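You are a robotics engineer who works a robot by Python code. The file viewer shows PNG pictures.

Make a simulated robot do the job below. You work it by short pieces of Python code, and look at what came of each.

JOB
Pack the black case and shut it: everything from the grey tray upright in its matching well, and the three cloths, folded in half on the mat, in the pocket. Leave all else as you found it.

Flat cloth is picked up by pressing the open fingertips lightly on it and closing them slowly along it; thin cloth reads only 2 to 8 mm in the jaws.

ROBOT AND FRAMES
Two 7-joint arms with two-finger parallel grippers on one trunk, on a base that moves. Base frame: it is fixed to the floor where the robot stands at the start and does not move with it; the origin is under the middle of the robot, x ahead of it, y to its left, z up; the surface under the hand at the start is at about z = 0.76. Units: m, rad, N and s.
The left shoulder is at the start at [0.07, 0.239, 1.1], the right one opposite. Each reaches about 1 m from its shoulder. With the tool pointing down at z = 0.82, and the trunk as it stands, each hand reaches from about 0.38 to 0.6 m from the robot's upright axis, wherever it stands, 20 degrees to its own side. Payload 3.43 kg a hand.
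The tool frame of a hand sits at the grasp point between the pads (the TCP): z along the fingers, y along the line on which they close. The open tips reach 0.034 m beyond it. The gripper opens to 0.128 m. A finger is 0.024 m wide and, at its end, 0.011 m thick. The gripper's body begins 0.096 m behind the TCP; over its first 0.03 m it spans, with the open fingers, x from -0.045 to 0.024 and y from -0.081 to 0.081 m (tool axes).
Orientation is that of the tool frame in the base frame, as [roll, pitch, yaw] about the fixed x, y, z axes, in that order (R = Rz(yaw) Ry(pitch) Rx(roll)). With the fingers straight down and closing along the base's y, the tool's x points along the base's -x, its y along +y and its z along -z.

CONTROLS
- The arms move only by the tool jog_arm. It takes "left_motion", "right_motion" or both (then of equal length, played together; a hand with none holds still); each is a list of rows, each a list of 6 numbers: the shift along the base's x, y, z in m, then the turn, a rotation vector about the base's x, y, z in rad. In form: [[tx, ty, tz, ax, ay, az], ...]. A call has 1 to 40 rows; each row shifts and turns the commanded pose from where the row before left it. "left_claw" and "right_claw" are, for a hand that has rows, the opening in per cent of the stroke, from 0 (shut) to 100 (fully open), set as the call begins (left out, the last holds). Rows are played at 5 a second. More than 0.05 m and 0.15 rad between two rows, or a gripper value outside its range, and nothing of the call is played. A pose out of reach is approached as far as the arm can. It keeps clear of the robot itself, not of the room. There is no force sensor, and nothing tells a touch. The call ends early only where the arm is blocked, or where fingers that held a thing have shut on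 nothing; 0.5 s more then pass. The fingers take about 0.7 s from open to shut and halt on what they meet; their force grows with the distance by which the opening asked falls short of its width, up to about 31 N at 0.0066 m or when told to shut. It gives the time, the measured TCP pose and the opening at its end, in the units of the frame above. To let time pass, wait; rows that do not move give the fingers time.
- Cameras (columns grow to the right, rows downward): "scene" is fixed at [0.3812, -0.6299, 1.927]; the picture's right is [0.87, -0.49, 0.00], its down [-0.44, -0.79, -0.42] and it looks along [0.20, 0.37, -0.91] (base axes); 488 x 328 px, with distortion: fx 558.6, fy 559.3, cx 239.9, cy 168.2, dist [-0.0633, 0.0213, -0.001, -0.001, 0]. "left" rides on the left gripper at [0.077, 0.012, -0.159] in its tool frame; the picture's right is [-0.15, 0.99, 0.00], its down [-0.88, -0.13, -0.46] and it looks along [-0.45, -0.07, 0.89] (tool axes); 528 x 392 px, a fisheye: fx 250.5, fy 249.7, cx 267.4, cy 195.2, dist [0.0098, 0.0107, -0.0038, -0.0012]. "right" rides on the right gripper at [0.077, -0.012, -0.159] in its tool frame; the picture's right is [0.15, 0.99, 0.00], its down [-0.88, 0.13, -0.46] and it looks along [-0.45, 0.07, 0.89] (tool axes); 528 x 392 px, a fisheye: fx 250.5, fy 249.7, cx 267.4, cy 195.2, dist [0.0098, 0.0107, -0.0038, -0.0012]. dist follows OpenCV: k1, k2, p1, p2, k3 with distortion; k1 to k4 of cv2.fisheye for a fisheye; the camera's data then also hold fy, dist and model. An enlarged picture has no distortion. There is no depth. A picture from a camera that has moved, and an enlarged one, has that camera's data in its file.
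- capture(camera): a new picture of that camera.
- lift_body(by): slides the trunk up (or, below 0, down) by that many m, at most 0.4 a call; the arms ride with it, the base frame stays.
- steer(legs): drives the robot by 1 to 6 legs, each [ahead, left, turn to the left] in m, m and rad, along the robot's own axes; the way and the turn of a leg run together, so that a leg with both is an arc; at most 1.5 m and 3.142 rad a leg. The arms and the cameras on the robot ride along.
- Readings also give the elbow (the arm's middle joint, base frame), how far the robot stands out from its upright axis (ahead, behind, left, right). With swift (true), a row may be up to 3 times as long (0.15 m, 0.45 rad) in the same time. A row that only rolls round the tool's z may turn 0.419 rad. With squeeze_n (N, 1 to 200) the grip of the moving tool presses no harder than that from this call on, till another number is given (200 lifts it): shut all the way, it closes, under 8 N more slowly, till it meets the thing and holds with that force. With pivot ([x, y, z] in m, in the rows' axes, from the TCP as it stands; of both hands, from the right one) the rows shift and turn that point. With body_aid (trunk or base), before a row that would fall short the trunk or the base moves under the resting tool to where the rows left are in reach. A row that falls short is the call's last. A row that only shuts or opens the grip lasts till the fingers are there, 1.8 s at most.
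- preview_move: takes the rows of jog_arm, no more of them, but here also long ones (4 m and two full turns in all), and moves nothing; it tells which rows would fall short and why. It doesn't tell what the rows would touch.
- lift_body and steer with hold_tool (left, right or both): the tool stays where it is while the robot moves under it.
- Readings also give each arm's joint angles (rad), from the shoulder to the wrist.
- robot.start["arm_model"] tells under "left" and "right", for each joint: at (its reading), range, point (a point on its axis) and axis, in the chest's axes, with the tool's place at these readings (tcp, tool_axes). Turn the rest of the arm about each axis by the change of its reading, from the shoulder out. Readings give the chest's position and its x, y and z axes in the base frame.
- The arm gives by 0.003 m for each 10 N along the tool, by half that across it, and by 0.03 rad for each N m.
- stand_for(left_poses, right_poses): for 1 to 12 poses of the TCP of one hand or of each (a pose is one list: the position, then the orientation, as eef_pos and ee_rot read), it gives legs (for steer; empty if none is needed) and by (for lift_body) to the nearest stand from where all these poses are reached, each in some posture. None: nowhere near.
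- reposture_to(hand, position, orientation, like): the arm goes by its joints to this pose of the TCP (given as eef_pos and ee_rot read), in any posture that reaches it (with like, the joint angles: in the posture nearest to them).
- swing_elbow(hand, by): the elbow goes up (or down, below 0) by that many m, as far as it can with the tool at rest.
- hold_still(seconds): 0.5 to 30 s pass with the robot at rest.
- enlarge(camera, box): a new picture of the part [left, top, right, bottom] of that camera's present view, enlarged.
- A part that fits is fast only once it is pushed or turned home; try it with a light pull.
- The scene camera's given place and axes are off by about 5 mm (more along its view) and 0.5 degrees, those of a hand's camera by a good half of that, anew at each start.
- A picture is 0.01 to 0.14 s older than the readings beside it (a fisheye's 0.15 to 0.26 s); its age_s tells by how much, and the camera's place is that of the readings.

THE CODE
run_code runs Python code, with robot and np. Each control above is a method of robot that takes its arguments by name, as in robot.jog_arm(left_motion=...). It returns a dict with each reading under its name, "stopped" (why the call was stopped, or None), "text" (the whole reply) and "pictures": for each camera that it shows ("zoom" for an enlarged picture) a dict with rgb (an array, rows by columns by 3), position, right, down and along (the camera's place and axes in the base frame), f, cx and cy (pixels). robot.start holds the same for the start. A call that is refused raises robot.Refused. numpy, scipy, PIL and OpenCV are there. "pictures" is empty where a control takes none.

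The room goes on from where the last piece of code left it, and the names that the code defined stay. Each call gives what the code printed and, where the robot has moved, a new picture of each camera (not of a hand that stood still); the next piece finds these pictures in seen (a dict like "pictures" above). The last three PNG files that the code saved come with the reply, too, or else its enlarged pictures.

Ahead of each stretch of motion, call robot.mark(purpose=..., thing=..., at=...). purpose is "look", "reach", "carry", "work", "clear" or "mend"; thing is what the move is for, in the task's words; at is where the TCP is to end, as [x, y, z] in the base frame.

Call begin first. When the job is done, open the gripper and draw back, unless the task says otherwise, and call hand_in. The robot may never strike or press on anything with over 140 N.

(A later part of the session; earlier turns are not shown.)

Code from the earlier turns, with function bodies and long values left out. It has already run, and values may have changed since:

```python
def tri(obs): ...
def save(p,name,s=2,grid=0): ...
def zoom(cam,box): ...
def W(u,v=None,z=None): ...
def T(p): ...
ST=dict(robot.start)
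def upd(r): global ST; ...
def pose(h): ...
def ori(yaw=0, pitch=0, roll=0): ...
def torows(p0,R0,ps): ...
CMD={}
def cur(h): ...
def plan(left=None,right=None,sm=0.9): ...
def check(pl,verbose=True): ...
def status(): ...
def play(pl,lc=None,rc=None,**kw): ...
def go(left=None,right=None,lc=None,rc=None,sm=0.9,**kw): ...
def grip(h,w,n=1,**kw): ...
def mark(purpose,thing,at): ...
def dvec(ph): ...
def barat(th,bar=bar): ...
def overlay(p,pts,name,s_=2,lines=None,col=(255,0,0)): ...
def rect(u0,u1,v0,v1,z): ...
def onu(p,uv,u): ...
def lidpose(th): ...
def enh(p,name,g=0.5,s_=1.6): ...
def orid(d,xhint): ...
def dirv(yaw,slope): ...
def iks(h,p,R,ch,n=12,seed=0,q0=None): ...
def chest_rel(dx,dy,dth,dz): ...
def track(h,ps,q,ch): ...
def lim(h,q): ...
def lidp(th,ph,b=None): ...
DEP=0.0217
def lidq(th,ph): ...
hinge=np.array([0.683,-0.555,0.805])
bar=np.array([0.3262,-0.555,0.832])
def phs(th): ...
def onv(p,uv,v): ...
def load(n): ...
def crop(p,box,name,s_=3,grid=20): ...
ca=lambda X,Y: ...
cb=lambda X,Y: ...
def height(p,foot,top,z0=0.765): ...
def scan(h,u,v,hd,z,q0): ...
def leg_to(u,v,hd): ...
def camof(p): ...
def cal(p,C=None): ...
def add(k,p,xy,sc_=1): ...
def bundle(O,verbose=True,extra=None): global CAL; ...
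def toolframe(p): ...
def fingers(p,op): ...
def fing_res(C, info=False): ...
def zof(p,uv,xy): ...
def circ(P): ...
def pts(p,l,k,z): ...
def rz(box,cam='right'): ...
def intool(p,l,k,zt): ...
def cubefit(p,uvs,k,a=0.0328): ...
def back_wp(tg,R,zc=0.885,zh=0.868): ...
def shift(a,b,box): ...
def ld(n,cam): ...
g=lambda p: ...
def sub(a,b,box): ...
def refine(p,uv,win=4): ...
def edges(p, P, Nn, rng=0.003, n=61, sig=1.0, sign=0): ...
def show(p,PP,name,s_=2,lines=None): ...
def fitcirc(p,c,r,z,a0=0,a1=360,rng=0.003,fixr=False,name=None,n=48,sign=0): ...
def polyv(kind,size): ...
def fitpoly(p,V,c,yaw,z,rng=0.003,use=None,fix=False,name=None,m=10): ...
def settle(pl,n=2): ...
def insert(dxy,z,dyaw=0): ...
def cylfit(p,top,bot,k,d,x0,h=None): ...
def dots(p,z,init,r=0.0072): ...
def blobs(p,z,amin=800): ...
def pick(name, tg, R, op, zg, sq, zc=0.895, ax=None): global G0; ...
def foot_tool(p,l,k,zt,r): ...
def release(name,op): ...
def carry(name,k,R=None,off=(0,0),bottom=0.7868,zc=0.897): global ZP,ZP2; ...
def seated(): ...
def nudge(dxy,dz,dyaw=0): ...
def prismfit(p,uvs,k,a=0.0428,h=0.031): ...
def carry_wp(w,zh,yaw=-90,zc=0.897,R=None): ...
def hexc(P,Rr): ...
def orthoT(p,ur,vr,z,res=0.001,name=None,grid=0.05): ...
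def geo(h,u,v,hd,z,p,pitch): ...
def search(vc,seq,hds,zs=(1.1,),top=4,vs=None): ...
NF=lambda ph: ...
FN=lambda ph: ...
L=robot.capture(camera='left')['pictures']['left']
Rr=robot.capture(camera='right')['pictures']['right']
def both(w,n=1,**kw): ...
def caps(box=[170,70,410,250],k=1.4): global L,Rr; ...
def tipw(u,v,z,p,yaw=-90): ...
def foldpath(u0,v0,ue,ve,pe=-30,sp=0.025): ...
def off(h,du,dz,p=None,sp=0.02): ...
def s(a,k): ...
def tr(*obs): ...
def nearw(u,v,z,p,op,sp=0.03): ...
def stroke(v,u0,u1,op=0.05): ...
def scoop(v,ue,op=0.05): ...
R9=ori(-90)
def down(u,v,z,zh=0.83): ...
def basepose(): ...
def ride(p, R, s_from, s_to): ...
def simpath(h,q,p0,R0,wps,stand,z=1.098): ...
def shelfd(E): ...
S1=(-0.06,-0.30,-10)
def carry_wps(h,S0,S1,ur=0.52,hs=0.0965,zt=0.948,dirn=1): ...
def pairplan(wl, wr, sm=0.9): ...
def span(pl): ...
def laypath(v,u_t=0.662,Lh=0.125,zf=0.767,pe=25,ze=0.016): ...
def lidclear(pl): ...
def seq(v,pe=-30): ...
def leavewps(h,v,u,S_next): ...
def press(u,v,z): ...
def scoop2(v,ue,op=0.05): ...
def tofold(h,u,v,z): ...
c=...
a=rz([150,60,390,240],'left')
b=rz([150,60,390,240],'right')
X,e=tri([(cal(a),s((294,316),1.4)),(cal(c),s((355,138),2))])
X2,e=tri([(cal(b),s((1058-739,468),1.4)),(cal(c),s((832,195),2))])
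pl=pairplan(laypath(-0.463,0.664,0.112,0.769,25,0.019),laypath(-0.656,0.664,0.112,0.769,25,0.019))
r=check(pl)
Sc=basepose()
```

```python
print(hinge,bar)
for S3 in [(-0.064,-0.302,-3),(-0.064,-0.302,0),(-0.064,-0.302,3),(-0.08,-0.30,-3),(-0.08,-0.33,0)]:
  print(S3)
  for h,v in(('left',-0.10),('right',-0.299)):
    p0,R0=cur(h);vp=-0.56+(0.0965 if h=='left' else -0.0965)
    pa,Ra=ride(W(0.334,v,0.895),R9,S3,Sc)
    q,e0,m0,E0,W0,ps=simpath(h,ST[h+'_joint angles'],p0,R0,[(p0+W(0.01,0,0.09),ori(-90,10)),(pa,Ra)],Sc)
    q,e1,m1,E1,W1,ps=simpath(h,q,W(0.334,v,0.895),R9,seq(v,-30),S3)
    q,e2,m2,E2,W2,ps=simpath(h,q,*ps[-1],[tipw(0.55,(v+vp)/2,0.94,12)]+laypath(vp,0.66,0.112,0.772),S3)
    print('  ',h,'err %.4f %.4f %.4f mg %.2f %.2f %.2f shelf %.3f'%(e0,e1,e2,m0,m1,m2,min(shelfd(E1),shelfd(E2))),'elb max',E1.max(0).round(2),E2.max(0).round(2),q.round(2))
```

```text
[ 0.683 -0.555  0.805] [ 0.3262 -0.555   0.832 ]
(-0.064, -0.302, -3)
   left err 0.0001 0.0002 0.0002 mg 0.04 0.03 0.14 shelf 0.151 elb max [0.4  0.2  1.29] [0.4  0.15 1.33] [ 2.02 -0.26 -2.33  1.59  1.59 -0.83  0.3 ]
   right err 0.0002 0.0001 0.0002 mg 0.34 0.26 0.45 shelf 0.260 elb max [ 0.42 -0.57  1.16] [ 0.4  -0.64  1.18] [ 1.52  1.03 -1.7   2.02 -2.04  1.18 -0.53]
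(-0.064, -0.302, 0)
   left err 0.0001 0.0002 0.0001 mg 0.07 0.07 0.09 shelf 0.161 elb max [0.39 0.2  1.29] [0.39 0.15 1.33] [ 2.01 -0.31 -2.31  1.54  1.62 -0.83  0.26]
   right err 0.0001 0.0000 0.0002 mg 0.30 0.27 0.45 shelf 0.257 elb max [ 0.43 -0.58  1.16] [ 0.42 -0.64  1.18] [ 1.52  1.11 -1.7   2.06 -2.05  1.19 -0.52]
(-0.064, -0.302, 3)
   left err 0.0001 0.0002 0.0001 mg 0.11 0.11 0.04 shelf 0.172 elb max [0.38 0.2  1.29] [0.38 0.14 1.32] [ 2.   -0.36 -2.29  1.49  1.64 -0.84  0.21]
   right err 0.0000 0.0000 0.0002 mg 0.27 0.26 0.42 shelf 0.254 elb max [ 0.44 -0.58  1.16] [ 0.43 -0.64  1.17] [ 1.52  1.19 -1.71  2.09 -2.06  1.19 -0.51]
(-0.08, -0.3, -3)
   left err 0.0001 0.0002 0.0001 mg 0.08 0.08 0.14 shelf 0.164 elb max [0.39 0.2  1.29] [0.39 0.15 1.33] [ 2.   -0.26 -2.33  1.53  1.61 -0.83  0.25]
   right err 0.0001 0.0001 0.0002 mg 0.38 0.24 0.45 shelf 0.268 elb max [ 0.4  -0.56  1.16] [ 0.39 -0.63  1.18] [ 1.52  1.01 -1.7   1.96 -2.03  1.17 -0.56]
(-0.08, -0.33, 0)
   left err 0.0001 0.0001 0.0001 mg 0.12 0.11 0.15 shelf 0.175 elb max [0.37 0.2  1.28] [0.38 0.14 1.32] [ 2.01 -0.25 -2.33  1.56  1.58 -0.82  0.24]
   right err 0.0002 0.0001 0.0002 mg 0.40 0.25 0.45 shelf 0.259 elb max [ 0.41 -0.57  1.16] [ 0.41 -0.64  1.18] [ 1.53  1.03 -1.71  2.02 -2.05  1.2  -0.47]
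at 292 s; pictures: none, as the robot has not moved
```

```python
print(DEP)
for S3 in [(-0.10,-0.33,0),(-0.10,-0.36,0),(-0.11,-0.36,2),(-0.12,-0.33,0),(-0.10,-0.38,3),(-0.12,-0.36,0)]:
  print(S3)
  for h,v in(('left',-0.10),('right',-0.299)):
    p0,R0=cur(h);vp=-0.56+(0.0965 if h=='left' else -0.0965)
    pa,Ra=ride(W(0.334,v,0.895),R9,S3,Sc)
    q,e0,m0,E0,W0,ps=simpath(h,ST[h+'_joint angles'],p0,R0,[(p0+W(0.01,0,0.09),ori(-90,10)),(pa,Ra)],Sc)
    q,e1,m1,E1,W1,ps=simpath(h,q,W(0.334,v,0.895),R9,seq(v,-30),S3)
    q,e2,m2,E2,W2,ps=simpath(h,q,*ps[-1],[tipw(0.55,(v+vp)/2,0.94,12)]+laypath(vp,0.66,0.112,0.772),S3)
    print('  ',h,'err %.4f %.4f %.4f mg %.2f %.2f %.2f shelf %.3f'%(e0,e1,e2,m0,m1,m2,min(shelfd(E1),shelfd(E2))),'elb max',E1.max(0).round(2),E2.max(0).round(2),q.round(2))
    if h=='right':
        w=[tipw(0.56,vp,0.9,30),(W(0.66,-0.558,1.15),ori(-90,66))]+[lidq(th,ph) for th,ph in((104,66),(90,66),(70,62),(50,55),(30,42),(15,30),(0,20))]
        q,e3,m3,E3,W3,ps=simpath(h,q,*ps[-1],w,S3);print('     lid err %.4f mg %.2f'%(e3,m3),E3.max(0).round(2),W3.max(0).round(2),q.round(2))
```

```text
0.0217
(-0.1, -0.33, 0)
   left err 0.0001 0.0001 0.0001 mg 0.18 0.17 0.16 shelf 0.193 elb max [0.36 0.19 1.28] [0.36 0.13 1.31] [ 1.98 -0.24 -2.32  1.5   1.61 -0.83  0.16]
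   right err 0.0001 0.0001 0.0002 mg 0.45 0.22 0.45 shelf 0.268 elb max [ 0.4  -0.55  1.16] [ 0.39 -0.63  1.18] [ 1.53  1.   -1.71  1.96 -2.03  1.18 -0.5 ]
     lid err 0.0514 mg 0.03 [ 0.32 -0.8   1.21] [ 0.54 -0.55  1.27] [ 1.24  0.9  -1.25  2.48 -1.93  1.76 -0.08]
(-0.1, -0.36, 0)
   left err 0.0001 0.0001 0.0001 mg 0.18 0.17 0.22 shelf 0.193 elb max [0.35 0.19 1.27] [0.37 0.12 1.31] [ 1.99 -0.18 -2.34  1.57  1.56 -0.81  0.19]
   right err 0.0002 0.0002 0.0002 mg 0.46 0.22 0.45 shelf 0.264 elb max [ 0.4  -0.55  1.16] [ 0.39 -0.63  1.18] [ 1.54  0.95 -1.72  1.97 -2.05  1.21 -0.43]
     lid err 0.0489 mg 0.03 [ 0.33 -0.81  1.22] [ 0.54 -0.54  1.27] [ 1.25  0.79 -1.27  2.48 -1.94  1.82  0.02]
(-0.11, -0.36, 2)
   left err 0.0001 0.0001 0.0001 mg 0.23 0.21 0.19 shelf 0.209 elb max [0.34 0.18 1.27] [0.35 0.11 1.31] [ 1.97 -0.22 -2.32  1.51  1.59 -0.81  0.12]
   right err 0.0002 0.0002 0.0002 mg 0.45 0.21 0.45 shelf 0.265 elb max [ 0.39 -0.55  1.16] [ 0.39 -0.63  1.18] [ 1.54  0.98 -1.73  1.97 -2.05  1.2  -0.44]
     lid err 0.0478 mg 0.03 [ 0.32 -0.81  1.21] [ 0.54 -0.55  1.27] [ 1.25  0.83 -1.27  2.48 -1.94  1.8   0.01]
(-0.12, -0.33, 0)
   left err 0.0001 0.0001 0.0001 mg 0.24 0.21 0.16 shelf 0.211 elb max [0.35 0.19 1.27] [0.34 0.12 1.3 ] [ 1.95 -0.23 -2.32  1.43  1.63 -0.84  0.09]
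   right err 0.0002 0.0001 0.0002 mg 0.45 0.19 0.45 shelf 0.278 elb max [ 0.38 -0.53  1.16] [ 0.37 -0.63  1.18] [ 1.54  0.97 -1.72  1.89 -2.01  1.17 -0.54]
     lid err 0.0358 mg 0.03 [ 0.3  -0.79  1.21] [ 0.54 -0.55  1.27] [ 1.31  0.91 -1.35  2.48 -1.96  1.69 -0.06]
(-0.1, -0.38, 3)
   left err 0.0001 0.0001 0.0001 mg 0.22 0.21 0.21 shelf 0.204 elb max [0.34 0.18 1.27] [0.36 0.11 1.31] [ 1.99 -0.2  -2.33  1.57  1.55 -0.8   0.16]
   right err 0.0002 0.0001 0.0002 mg 0.45 0.23 0.45 shelf 0.257 elb max [ 0.41 -0.56  1.15] [ 0.4  -0.64  1.18] [ 1.54  0.98 -1.73  2.02 -2.07  1.23 -0.37]
     lid err 0.0557 mg 0.03 [ 0.34 -0.82  1.22] [ 0.54 -0.54  1.27] [ 1.22  0.76 -1.23  2.48 -1.92  1.87  0.08]
(-0.12, -0.36, 0)
   left err 0.0001 0.0001 0.0001 mg 0.24 0.20 0.22 shelf 0.211 elb max [0.34 0.18 1.27] [0.35 0.11 1.31] [ 1.97 -0.18 -2.34  1.51  1.59 -0.81  0.12]
   right err 0.0001 0.0002 0.0002 mg 0.45 0.18 0.45 shelf 0.273 elb max [ 0.38 -0.52  1.16] [ 0.37 -0.63  1.18] [ 1.55  0.92 -1.73  1.91 -2.03  1.19 -0.47]
     lid err 0.0335 mg 0.03 [ 0.31 -0.8   1.22] [ 0.54 -0.55  1.27] [ 1.33  0.81 -1.37  2.48 -1.96  1.73  0.03]
at 292 s; pictures: none, as the robot has not moved
```

```python
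S3=(-0.10,-0.35,0)
pl=pairplan(leavewps('left',-0.10,0.338,S3),leavewps('right',-0.299,0.335,S3))
pl={h:[cur(h)]+ps for h,ps in pl.items()}
print(span(pl));r=check(pl)
if 'every row is in reach' in r['text']:
    mark('clear','pink cloth',pl['left'][-1][0])
    play(pl,lc=0.028,rc=0.028,squeeze_n=200);status()
    if not ST['stopped']:
        mark('reach','orange cloth',W(0.338,-0.10,0.80))
        upd(robot.steer(legs=[leg_to(*S3)]));CMD.clear();status();caps([100,20,440,260])
        c=zoom('scene',[185,130,425,328]);save(c,'a.png',2)
        orthoT(L,(0.27,0.59),(-0.20,-0.03),0.768,0.0004,'b.png',0.02)
        orthoT(Rr,(0.27,0.59),(-0.37,-0.10),0.768,0.0004,'c.png',0.02)
```

```text
[0.193  0.193  0.193  0.193  0.193  0.1931 0.1935 0.1939 0.1945 0.1952 0.196  0.1969 0.1978 0.1987 0.199 ]
left 15 rows; ikerr 0.0002 q [ 2.21  0.83 -2.28  2.34  1.74 -1.15 -0.25] elbow end [0.358 0.172 1.264] max [0.442 0.172 1.285] wrist max [ 0.498 -0.134  1.135]
right 15 rows; ikerr 0.0002 q [ 1.65  0.18 -1.56  2.03 -1.49  1.55  0.29] elbow end [ 0.377 -0.668  1.134] max [ 0.377 -0.668  1.134] wrist max [ 0.496 -0.33   1.135]
every row is in reach
left T [ 0.4126 -0.1336  0.8948] open 0.0283 elbow [0.359 0.18  1.246] q [ 2.15  0.87 -2.19  2.35  1.73 -1.22 -0.23] dev [ 0.8  0.5 -0.2] 0.002
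right T [ 0.3739 -0.3298  0.8953] open 0.0284 elbow [ 0.376 -0.667  1.137] q [ 1.66  0.18 -1.56  2.04 -1.49  1.56  0.29] dev [ 0.6 -0.4  0.3] 0.005
t 296.2 base [-0.0638 -0.302 ] head -10.2 chest z 1.0986 stopped None
left T [ 0.3398 -0.1006  0.8945] open 0.0283 elbow [0.232 0.199 1.246] q [ 2.15  0.87 -2.19  2.35  1.73 -1.22 -0.23] dev  
right T [ 0.3361 -0.3006  0.8952] open 0.0284 elbow [ 0.396 -0.633  1.137] q [ 1.66  0.18 -1.56  2.04 -1.49  1.56  0.29] dev  
t 297.9 base [-0.0987 -0.3511] head -0.2 chest z 1.0986 stopped None
at 298 s; pictures: scene, right, left, a.png, b.png, c.png
```

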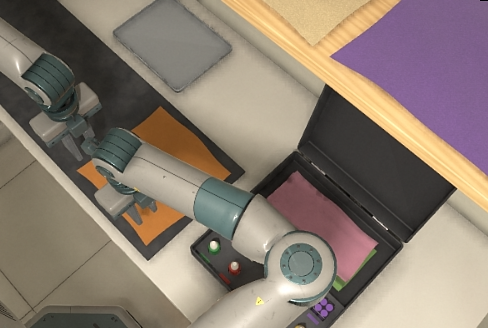

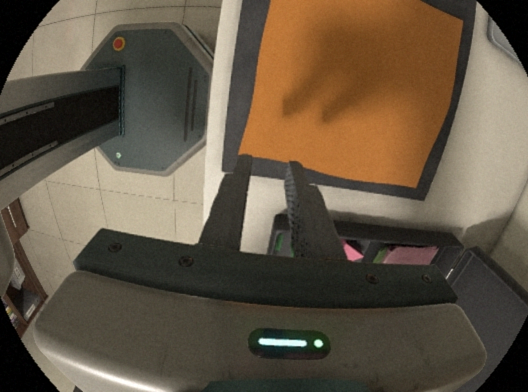

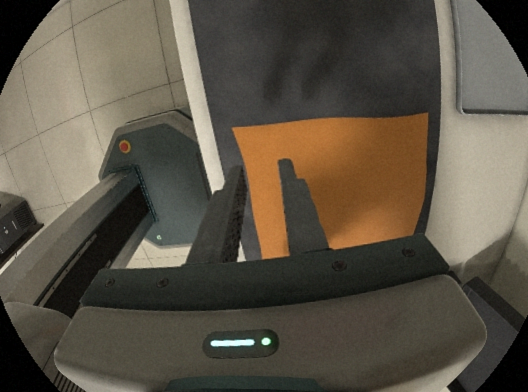

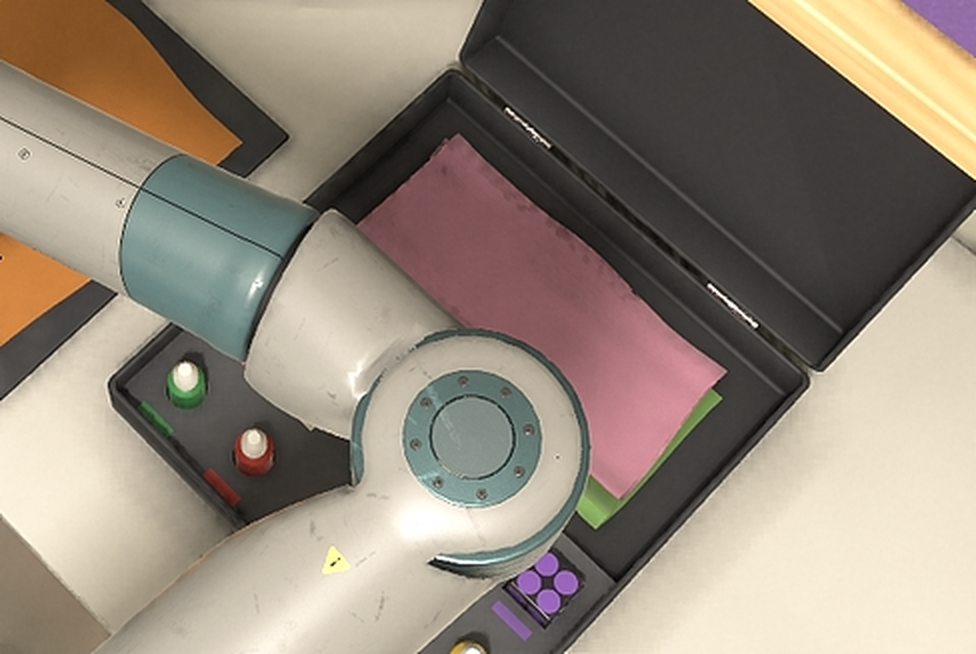

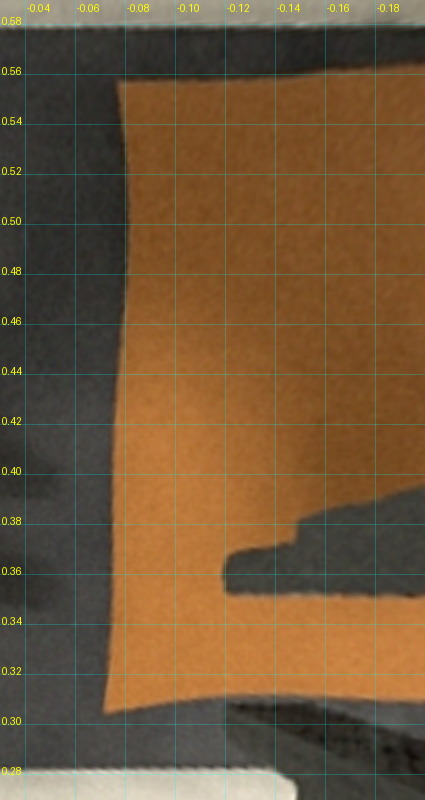

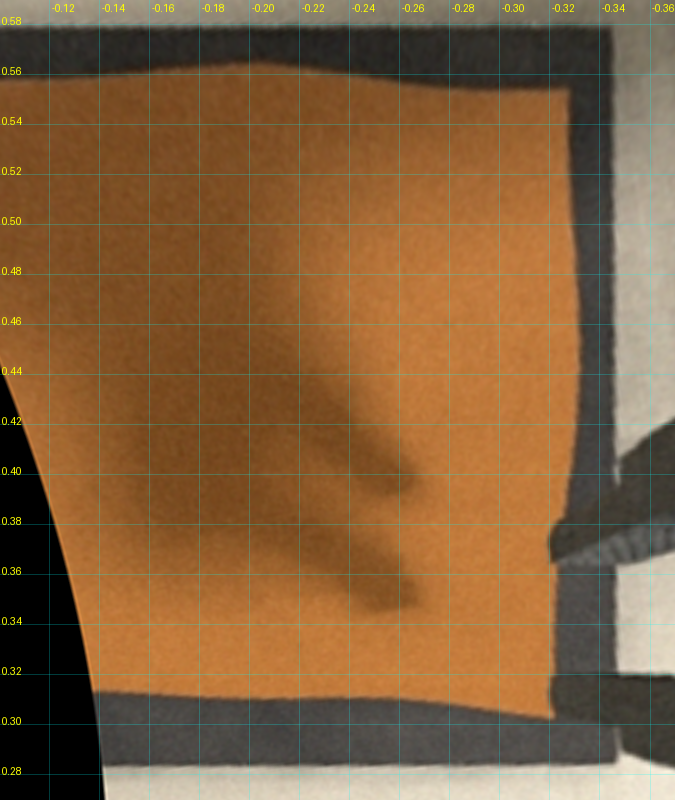

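```python
pl=pairplan(press(0.3375,-0.099,0.8003),press(0.335,-0.298,0.8003),sm=0.7)
mark('reach','orange cloth',pl['left'][-1][0])
play(pl,lc=0.044,rc=0.044);status()
dz=[T(pose(h)[0]-CMD[h][0])[2] for h in('left','right')]
if min(dz)>0.0008 and max(dz)<0.003:
    mark('work','orange cloth',pl['left'][-1][0])
    both(0,1,squeeze_n=7);status();caps()
    orthoT(L,(0.27,0.59),(-0.20,-0.03),0.768,0.0004,'b.png',0.02)
    orthoT(Rr,(0.27,0.59),(-0.37,-0.10),0.768,0.0004,'c.png',0.02)
```

```text
left T [ 0.3369 -0.0991  0.8019] open 0.0442 elbow [0.257 0.204 1.165] q [ 1.86  0.89 -2.14  2.34  1.46 -1.2  -0.15] dev [-0.6 -0.1  1.6] 0.003
right T [ 0.3348 -0.2979  0.8019] open 0.0444 elbow [ 0.397 -0.628  1.073] q [ 1.52  0.16 -1.69  2.02 -1.67  1.48  0.3 ] dev [-0.2  0.1  1.6] 0.005
t 299.6 base [-0.0987 -0.3512] head -0.2 chest z 1.0978 stopped None
left T [ 0.3377 -0.0993  0.8019] open 0.0027 elbow [0.257 0.204 1.165] q [ 1.86  0.89 -2.14  2.34  1.47 -1.2  -0.15] dev [ 0.2 -0.3  1.6] 0.004
right T [ 0.3336 -0.2978  0.8019] open 0.0029 elbow [ 0.397 -0.629  1.073] q [ 1.52  0.16 -1.69  2.03 -1.68  1.48  0.3 ] dev [-1.4  0.2  1.6] 0.006
t 303.5 base [-0.0986 -0.3512] head -0.2 chest z 1.0977 stopped None
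at 304 s; pictures: scene, right, left, a.png, b.png, c.png
```

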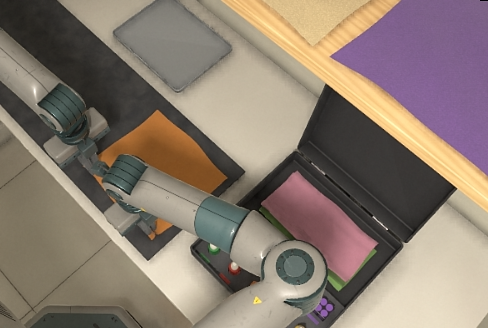

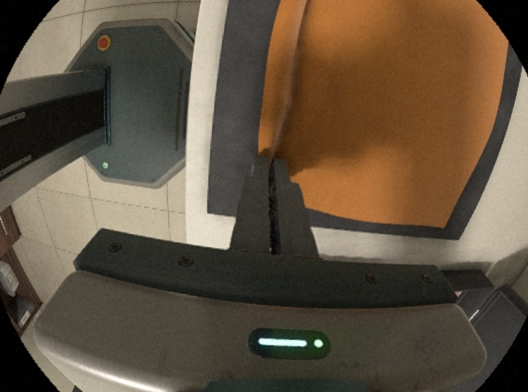

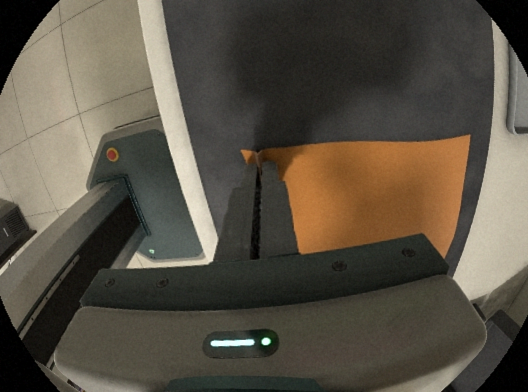

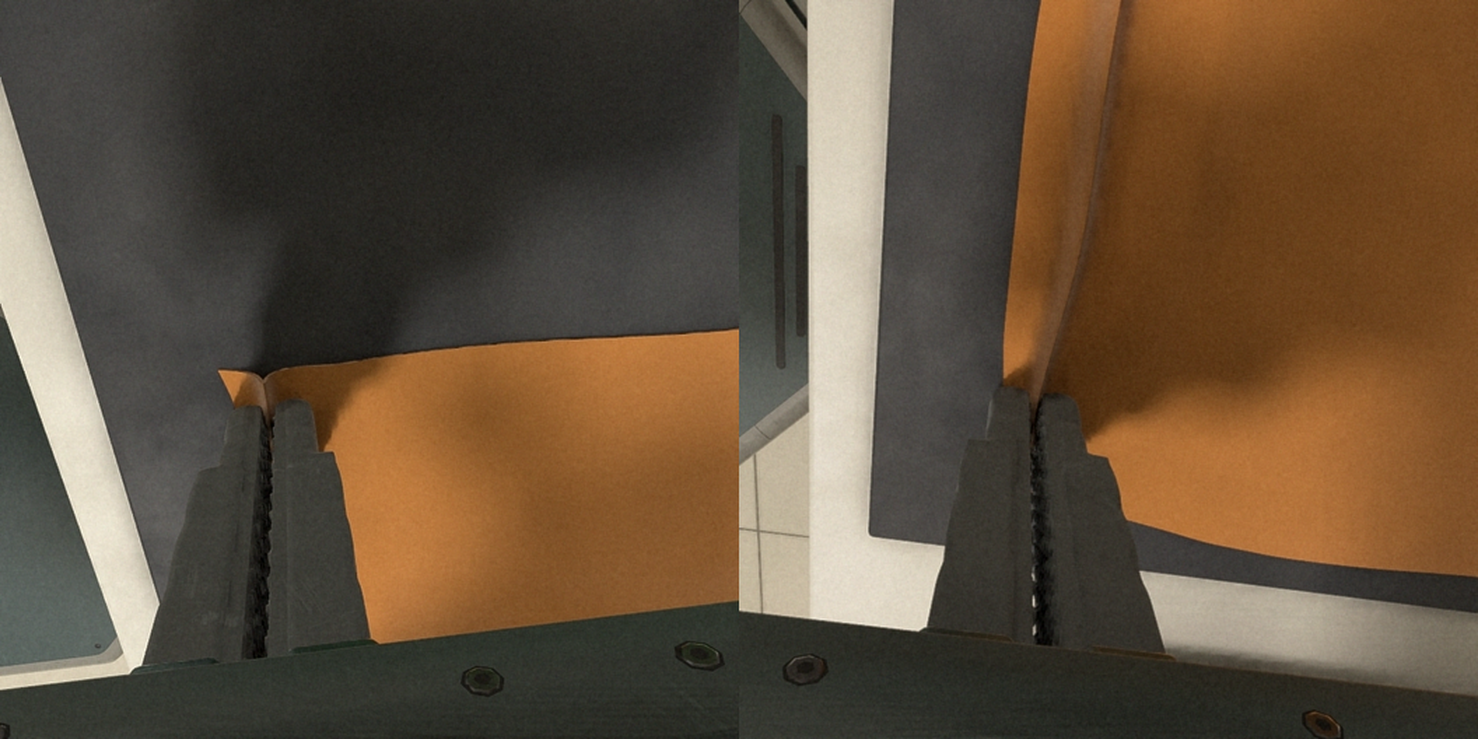

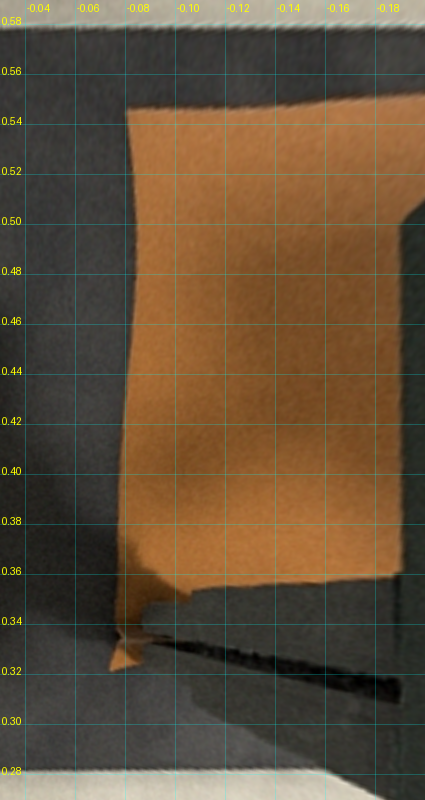

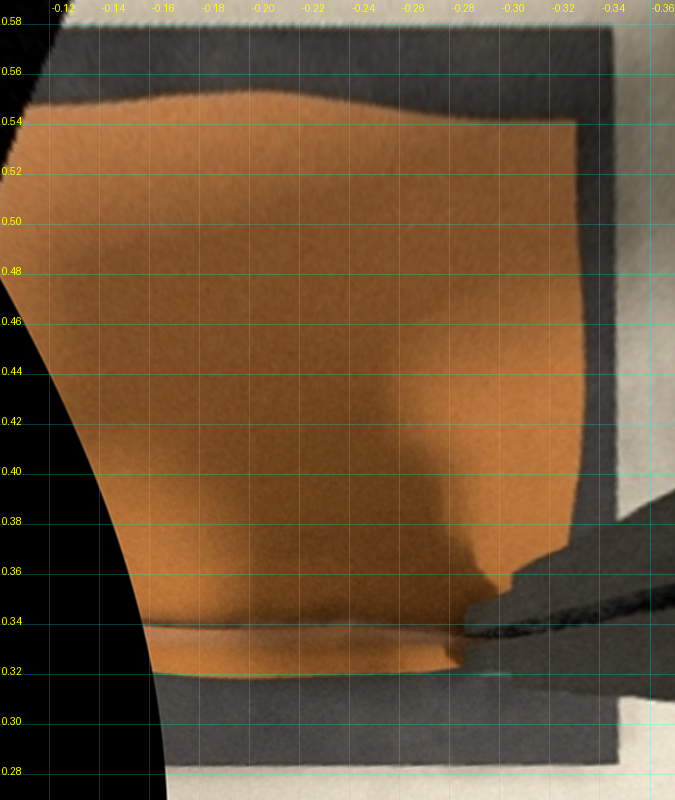

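```python
pl=pairplan(foldpath(0.3375,-0.099,0.503,-0.102,-30),foldpath(0.335,-0.298,0.5015,-0.302,-30))
r=check(pl)
if 'every row is in reach' in r['text']:
    mark('work','orange cloth',pl['left'][-1][0])
    play(pl,squeeze_n=10);status()
    if not ST['stopped'] and min(ST['left_opening'],ST['right_opening'])>0.001:
        pl=pairplan([nearw(0.477,-0.106,0.797,-5,0.05)],[nearw(0.475,-0.298,0.797,-5,0.05)],sm=0.5)
        pl={h:[cur(h)]*2+ps for h,ps in pl.items()}
        mark('clear','orange cloth',pl['left'][-1][0])
        play(settle(pl,1),lc=0.05,rc=0.05,squeeze_n=200);status();caps([150,70,390,240])
        orthoT(L,(0.38,0.59),(-0.20,-0.03),0.779,0.0004,'b.png',0.02)
        orthoT(Rr,(0.38,0.59),(-0.37,-0.10),0.779,0.0004,'c.png',0.02)
```

```text
left 12 rows; ikerr 0.0001 q [ 1.69  0.48 -2.05  1.2   2.14 -1.65 -0.97] elbow end [0.364 0.065 1.13 ] max [0.364 0.206 1.194] wrist max [ 0.638 -0.099  1.097]
right 12 rows; ikerr 0.0001 q [ 1.47 -0.04 -1.59  0.83 -1.23  1.82 -0.67] elbow end [ 0.395 -0.537  1.053] max [ 0.399 -0.537  1.1  ] wrist max [ 0.637 -0.298  1.097]
every row is in reach
left T [ 0.5197 -0.1031  0.8183] open 0.0027 elbow [0.361 0.068 1.134] q [ 1.7   0.5  -2.04  1.24  2.13 -1.64 -0.94] dev [-0.3 -1.1 -0.1] 0.006
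right T [ 0.5181 -0.3023  0.8182] open 0.0027 elbow [ 0.395 -0.546  1.053] q [ 1.47 -0.03 -1.58  0.87 -1.24  1.82 -0.64] dev [-0.4 -0.3 -0.2] 0.005
t 306.5 base [-0.0986 -0.3512] head -0.2 chest z 1.0979 stopped None
left T [ 0.5043 -0.1059  0.8286] open 0.0503 elbow [0.314 0.137 1.179] q [ 1.85  0.68 -2.08  1.73  1.81 -1.26 -0.62] dev [-0.5  0.1 -0.1] 0.004
right T [ 0.503  -0.298   0.8284] open 0.0503 elbow [ 0.399 -0.615  1.088] q [ 1.55  0.13 -1.63  1.44 -1.5   1.53 -0.27] dev [ 0.1  0.  -0.3] 0.004
t 309.8 base [-0.0986 -0.3512] head -0.2 chest z 1.0988 stopped None
at 310 s; pictures: scene, right, left, a.png, b.png, c.png
```

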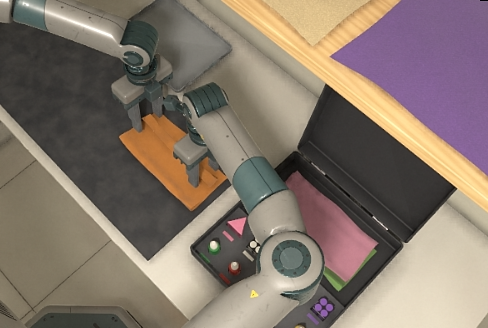

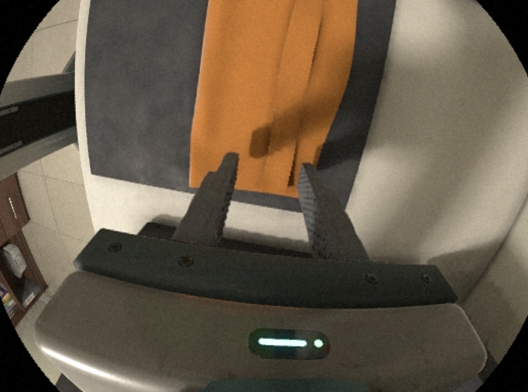

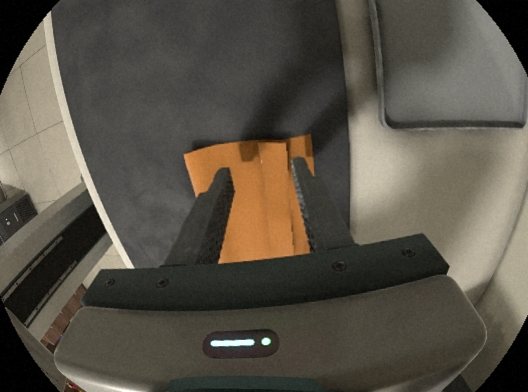

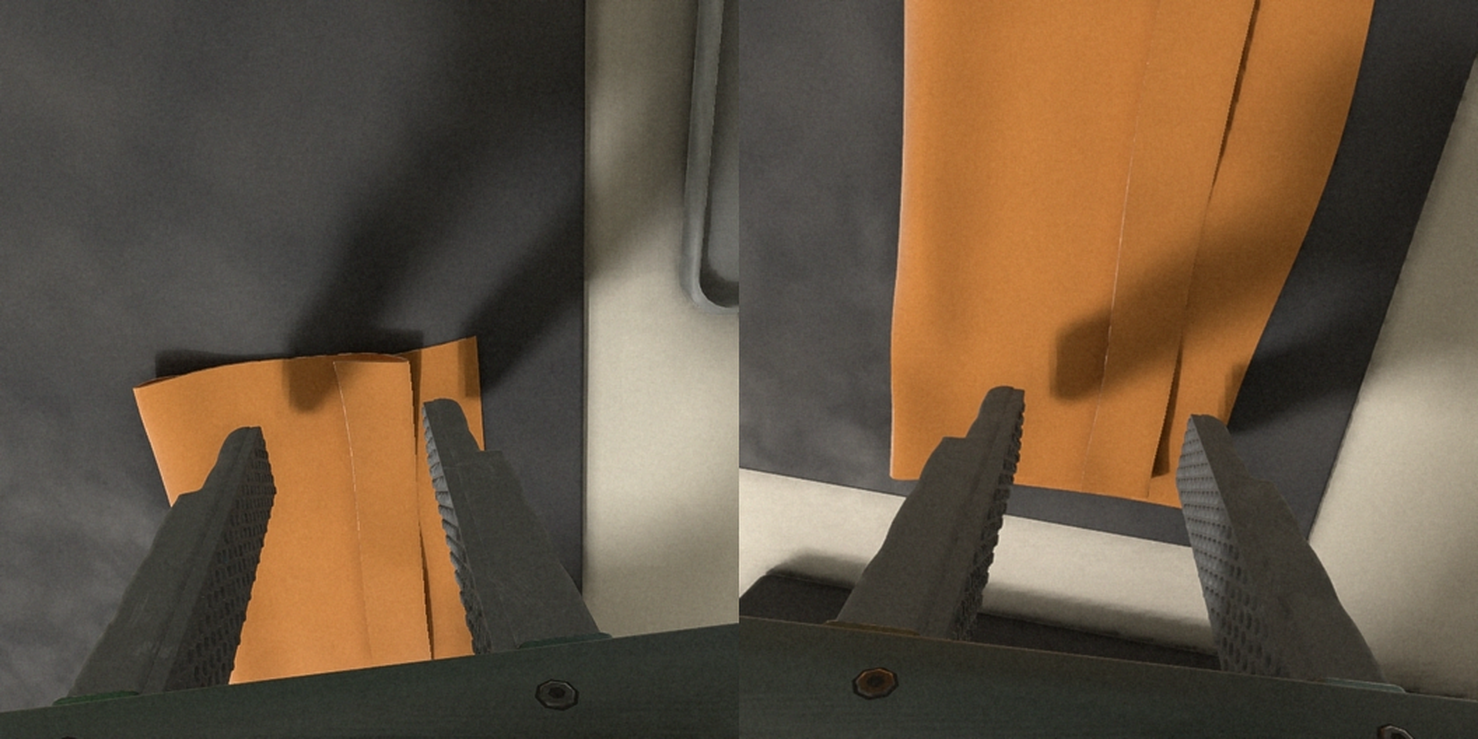

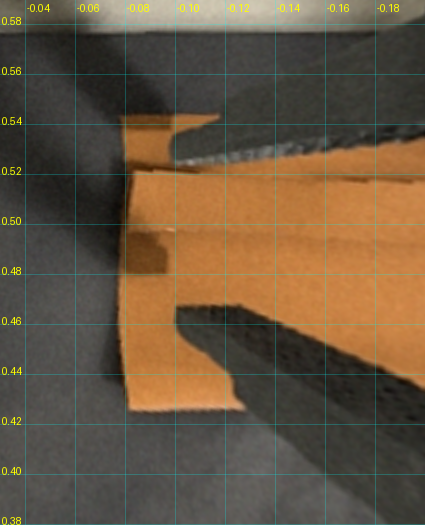

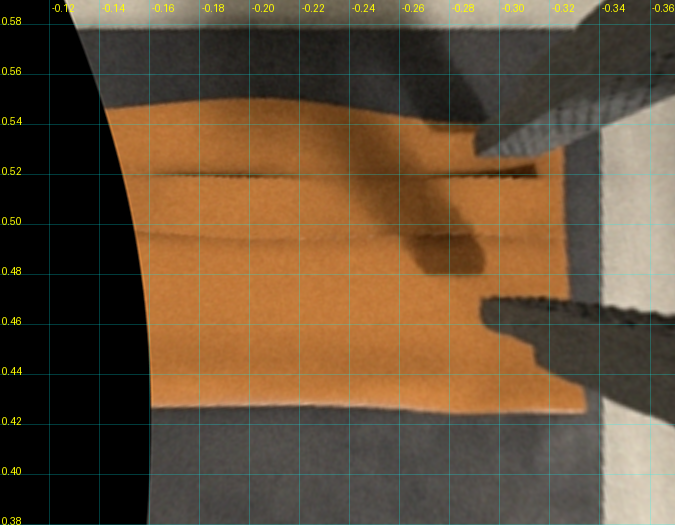

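```python
def scoop3(v,ue,op=0.05):
    return [nearw(ue-0.016,v,0.782,14,op,0.015),nearw(ue-0.011,v,0.7732,15,op,0.008),nearw(ue+0.007,v,0.7732,15,op,0.008),nearw(ue+0.014,v,0.783,15,op,0.007),nearw(ue+0.023,v,0.789,14,op,0.007),nearw(ue+0.040,v,0.787,13,op,0.009)]
pl=pairplan(scoop3(-0.108,0.497),scoop3(-0.296,0.495),sm=0.5)
mark('work','orange cloth',pl['left'][-1][0])
play(settle(pl,2));status();caps([100,70,340,240])
orthoT(L,(0.38,0.59),(-0.20,-0.03),0.773,0.0004,'b.png',0.02)
orthoT(Rr,(0.38,0.59),(-0.37,-0.10),0.773,0.0004,'c.png',0.02)
```

```text
left T [ 0.553  -0.1078  0.8267] open 0.0503 elbow [0.308 0.145 1.182] q [ 1.86  0.7  -2.11  1.83  1.48 -1.08 -0.44] dev [-0.7  0.2  0.9] 0.003
right T [ 0.551  -0.2966  0.8261] open 0.0503 elbow [ 0.399 -0.62   1.103] q [ 1.59  0.14 -1.71  1.53 -1.78  1.4  -0.15] dev [-0.7 -0.6  0.3] 0.003
t 312.8 base [-0.0986 -0.3512] head -0.2 chest z 1.0987 stopped None
at 313 s; pictures: scene, right, left, a.png, b.png, c.png
```

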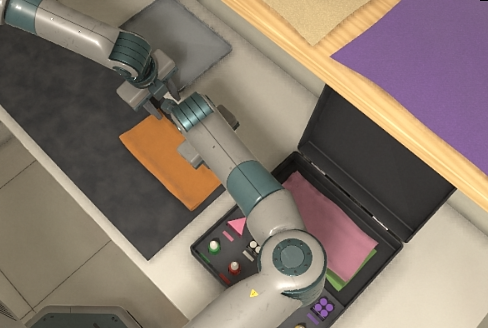

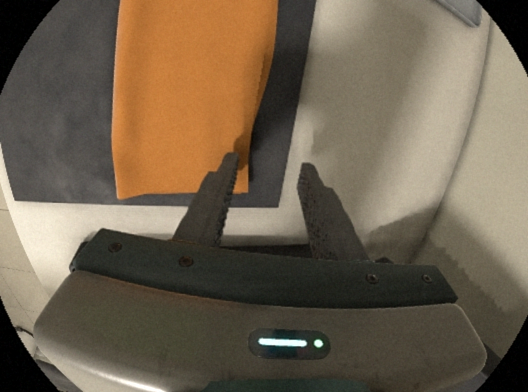

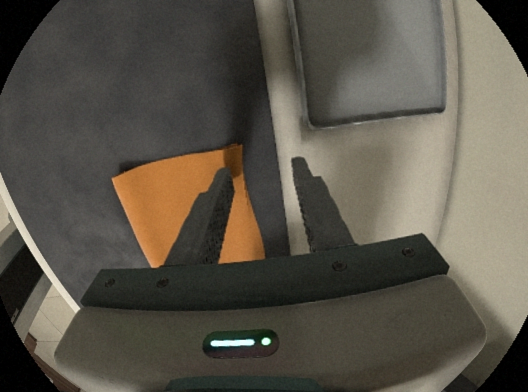

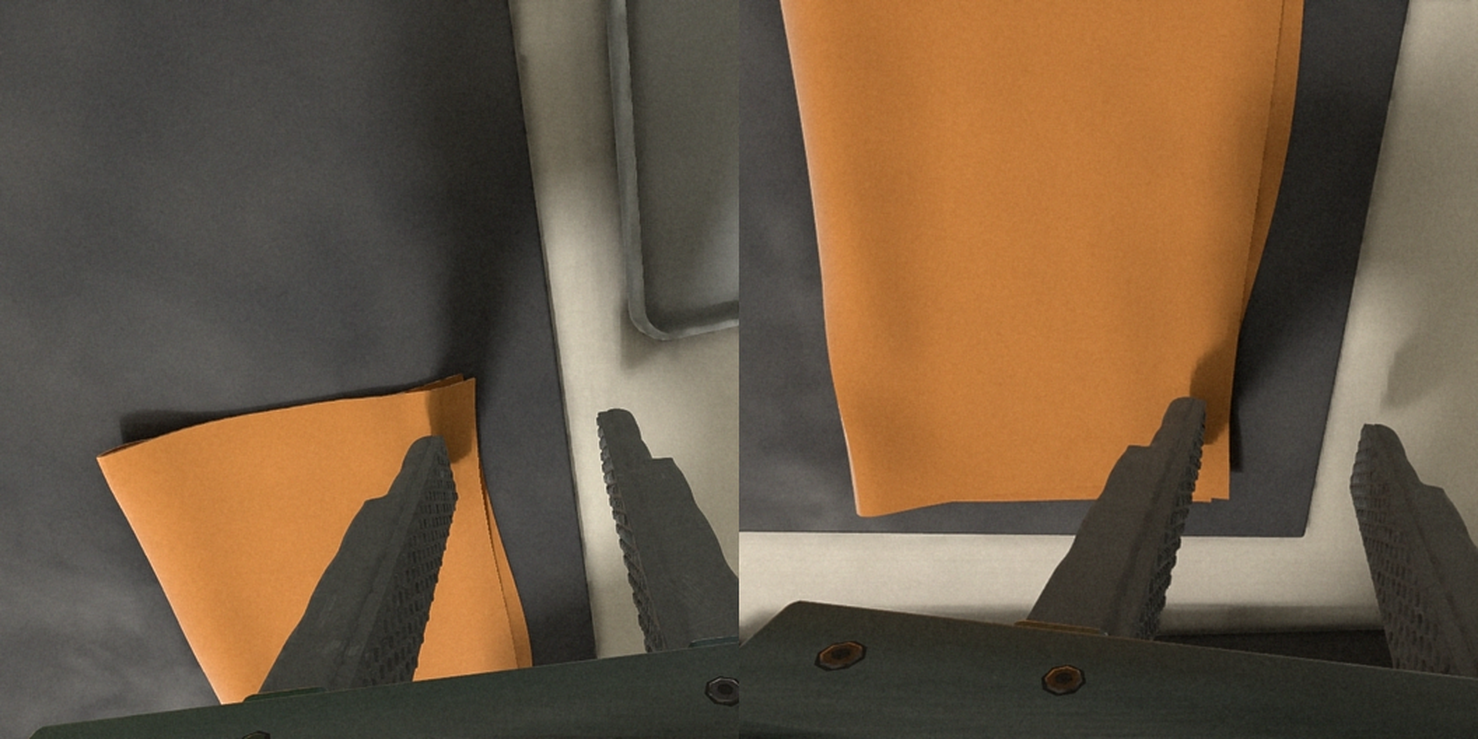

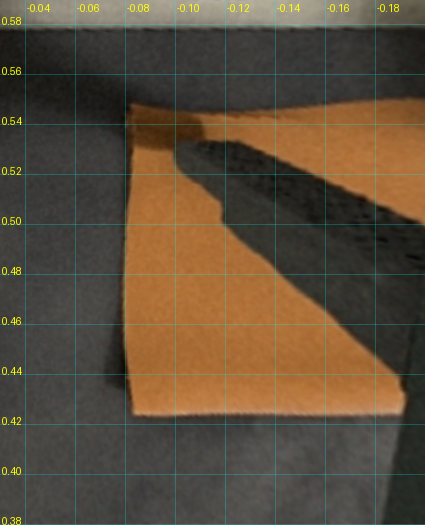

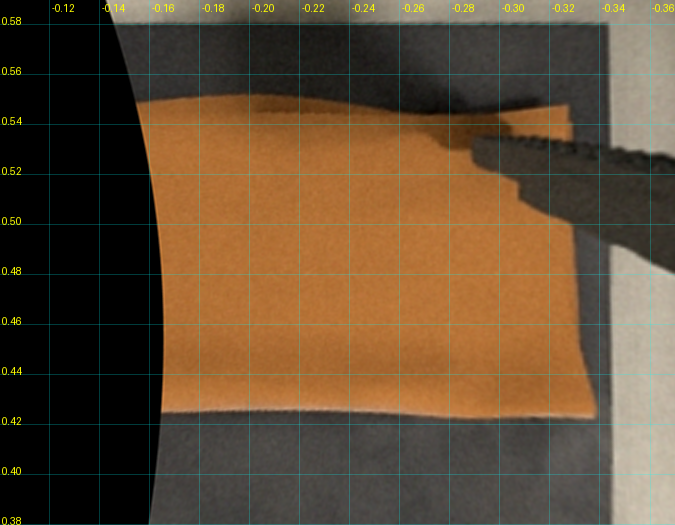

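```python
pl=pairplan(tofold('left',0.4345,-0.111,0.8016),tofold('right',0.433,-0.304,0.8013),sm=0.6)
mark('reach','orange cloth',pl['left'][-1][0])
play(pl,lc=0.033,rc=0.033);status()
dz=[T(pose(h)[0]-CMD[h][0])[2] for h in('left','right')]
if min(dz)>0.0006 and max(dz)<0.003:
    mark('work','orange cloth',pl['left'][-1][0])
    pl={h:[(cur(h)[0]+W(0.001*k,0,0),cur(h)[1]) for k in (2,4,5,5,5)] for h in('left','right')}
    play(pl,lc=0,rc=0,squeeze_n=9);status()
caps([190,90,400,230])
orthoT(L,(0.38,0.59),(-0.20,-0.03),0.771,0.0004,'b.png',0.02)
orthoT(Rr,(0.38,0.59),(-0.37,-0.10),0.771,0.0004,'c.png',0.02)
```

```text
left T [ 0.4333 -0.1105  0.8026] open 0.033 elbow [0.291 0.166 1.177] q [ 1.87  0.77 -2.14  2.05  1.59 -1.15 -0.35] dev [-1.2  0.5  1. ] 0.004
right T [ 0.4325 -0.3043  0.8026] open 0.0333 elbow [ 0.396 -0.639  1.081] q [ 1.54  0.19 -1.69  1.76 -1.63  1.46  0.  ] dev [-0.5 -0.3  1.3] 0.005
t 315.4 base [-0.0986 -0.3512] head -0.2 chest z 1.0977 stopped None
left T [ 0.4389 -0.1106  0.8028] open 0.0119 elbow [0.293 0.165 1.176] q [ 1.86  0.76 -2.14  2.03  1.6  -1.15 -0.36] dev [-0.6  0.4  1.2] 0.004
right T [ 0.4369 -0.3036  0.8027] open 0.0062 elbow [ 0.397 -0.638  1.08 ] q [ 1.54  0.18 -1.68  1.74 -1.63  1.46 -0.01] dev [-1.1  0.4  1.4] 0.006
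t 317.3 base [-0.0986 -0.3512] head -0.2 chest z 1.0976 stopped None
at 318 s; pictures: scene, right, left, a.png, b.png, c.png
```

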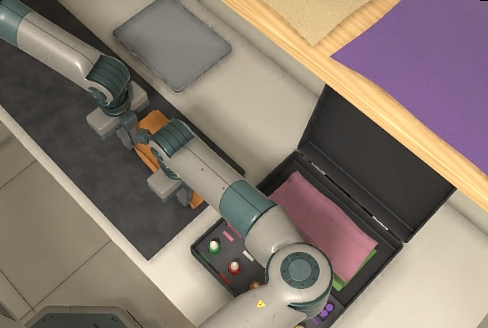

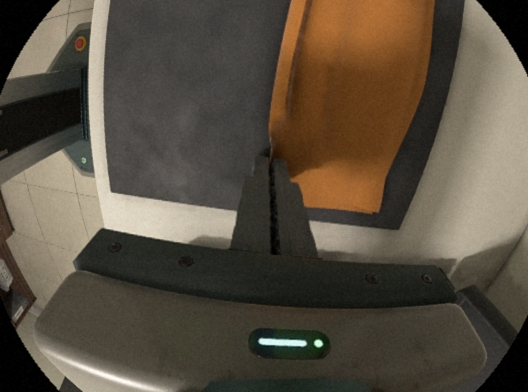

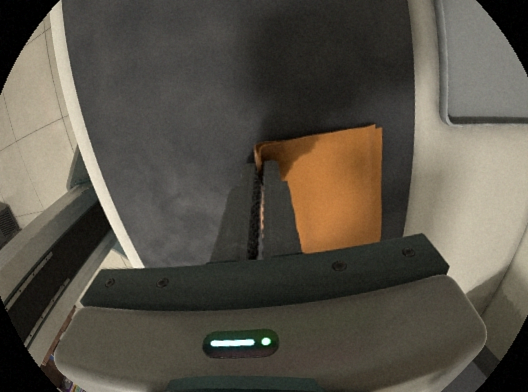

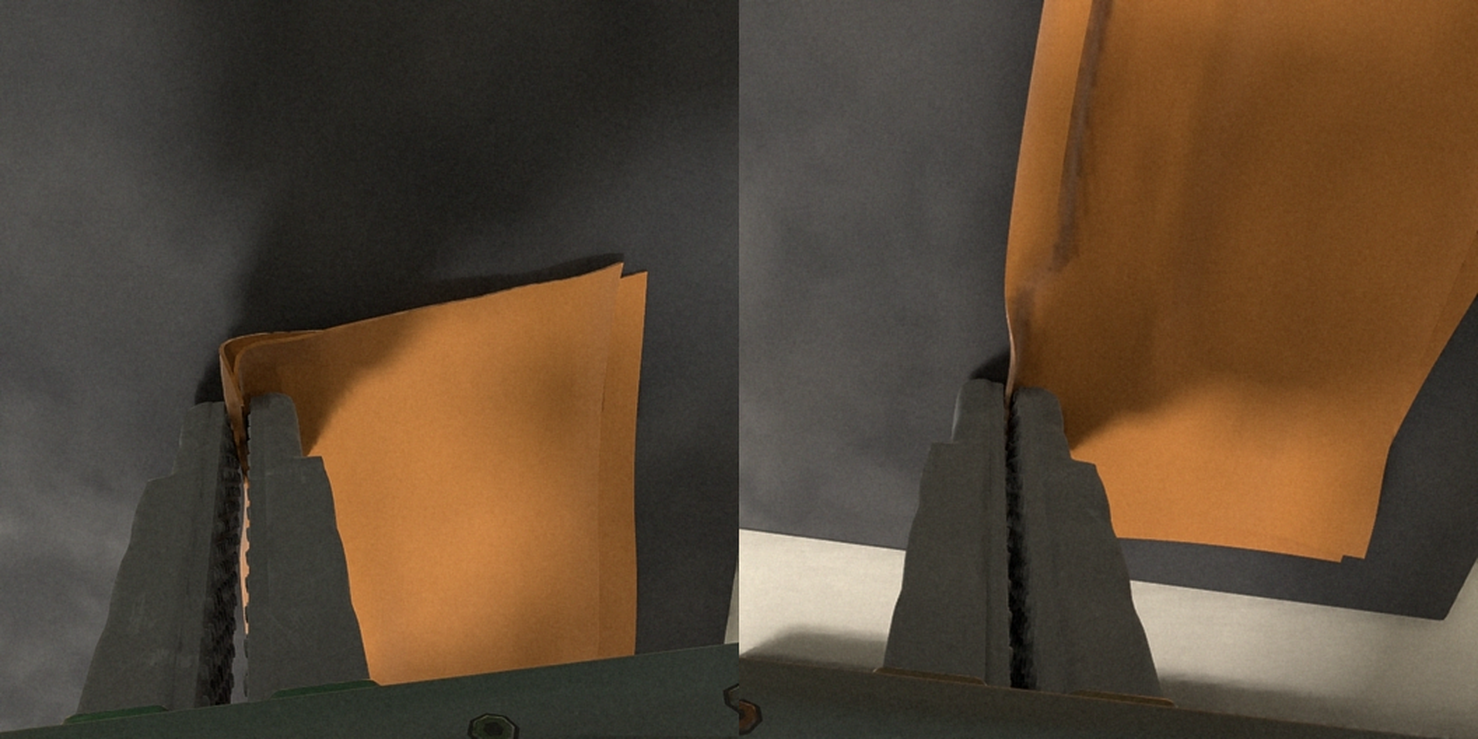

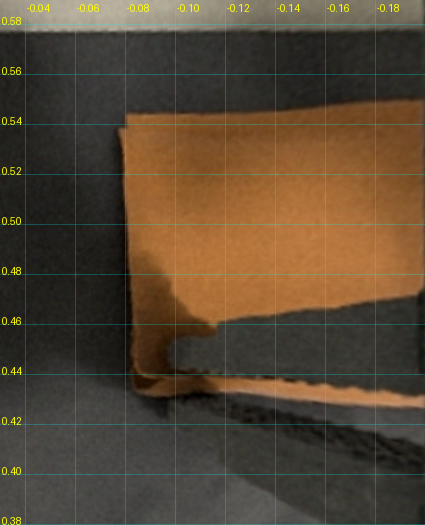

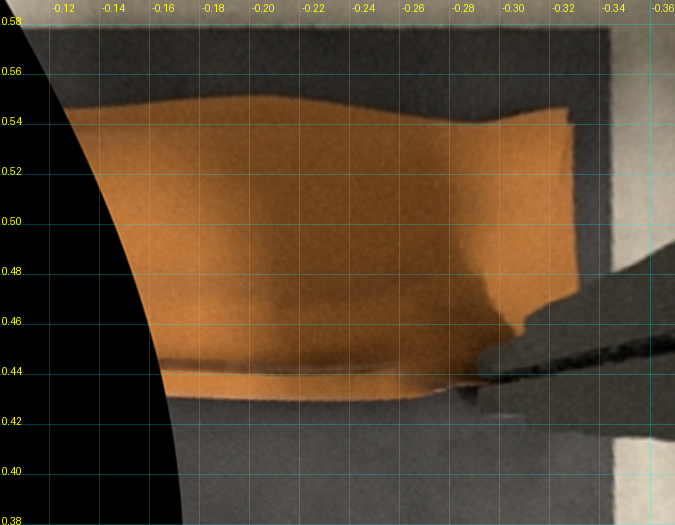

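```python
def liftover(h,vp):
    p0,R0=cur(h);v0=T(p0)[1]
    return [(p0+W(0,0,0.015),R0,0.01),(p0+W(0.06,0,0.115),R0,0.03),(*tipw(0.54,v0-0.05,0.942,8),0.035),(*tipw(0.60,vp,0.945,19),0.038)]
pl=pairplan(liftover('left',-0.463),liftover('right',-0.656))
pl={h:[cur(h)]+ps for h,ps in pl.items()}
print(span(pl),lidclear(pl));r=check(pl)
if 'every row is in reach' in r['text']:
    mark('carry','orange cloth',W(0.54,-0.463,0.822))
    play(settle(pl,1),lc=0,rc=0,squeeze_n=16);status();caps([150,60,390,240])
    c=zoom('scene',[215,140,395,300]);save(c,'c.png',2)
```

```text
[0.193 0.193 0.193 0.193 0.193 0.193 0.193 0.193 0.193 0.193 0.193 0.193 0.193 0.193 0.193 0.193 0.193 0.193 0.193] 0.10619110705365238
left 19 rows; ikerr 0.0001 q [ 1.98 -0.06 -1.93  1.28  1.75 -1.25 -0.28] elbow end [ 0.368 -0.162  1.255] max [0.369 0.165 1.27 ] wrist max [ 0.512 -0.111  1.209]
right 19 rows; ikerr 0.0002 q [ 1.76  0.86 -1.57  1.71 -1.68  1.47 -0.71] elbow end [ 0.27  -0.888  1.156] max [ 0.397 -0.631  1.181] wrist max [ 0.512 -0.304  1.209]
every row is in reach
left T [ 0.5882 -0.4628  0.9776] open 0.0027 elbow [ 0.366 -0.159  1.263] q [ 1.99 -0.04 -1.93  1.32  1.75 -1.25 -0.25] dev [-0.7  0.2  0.5] 0.005
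right T [ 0.5879 -0.6556  0.9774] open 0.0024 elbow [ 0.27  -0.891  1.161] q [ 1.77  0.85 -1.58  1.74 -1.68  1.48 -0.69] dev [-1.1  0.4  0.3] 0.004
t 323.1 base [-0.0986 -0.3512] head -0.2 chest z 1.0994 stopped None
at 323 s; pictures: scene, right, left, a.png, c.png
```

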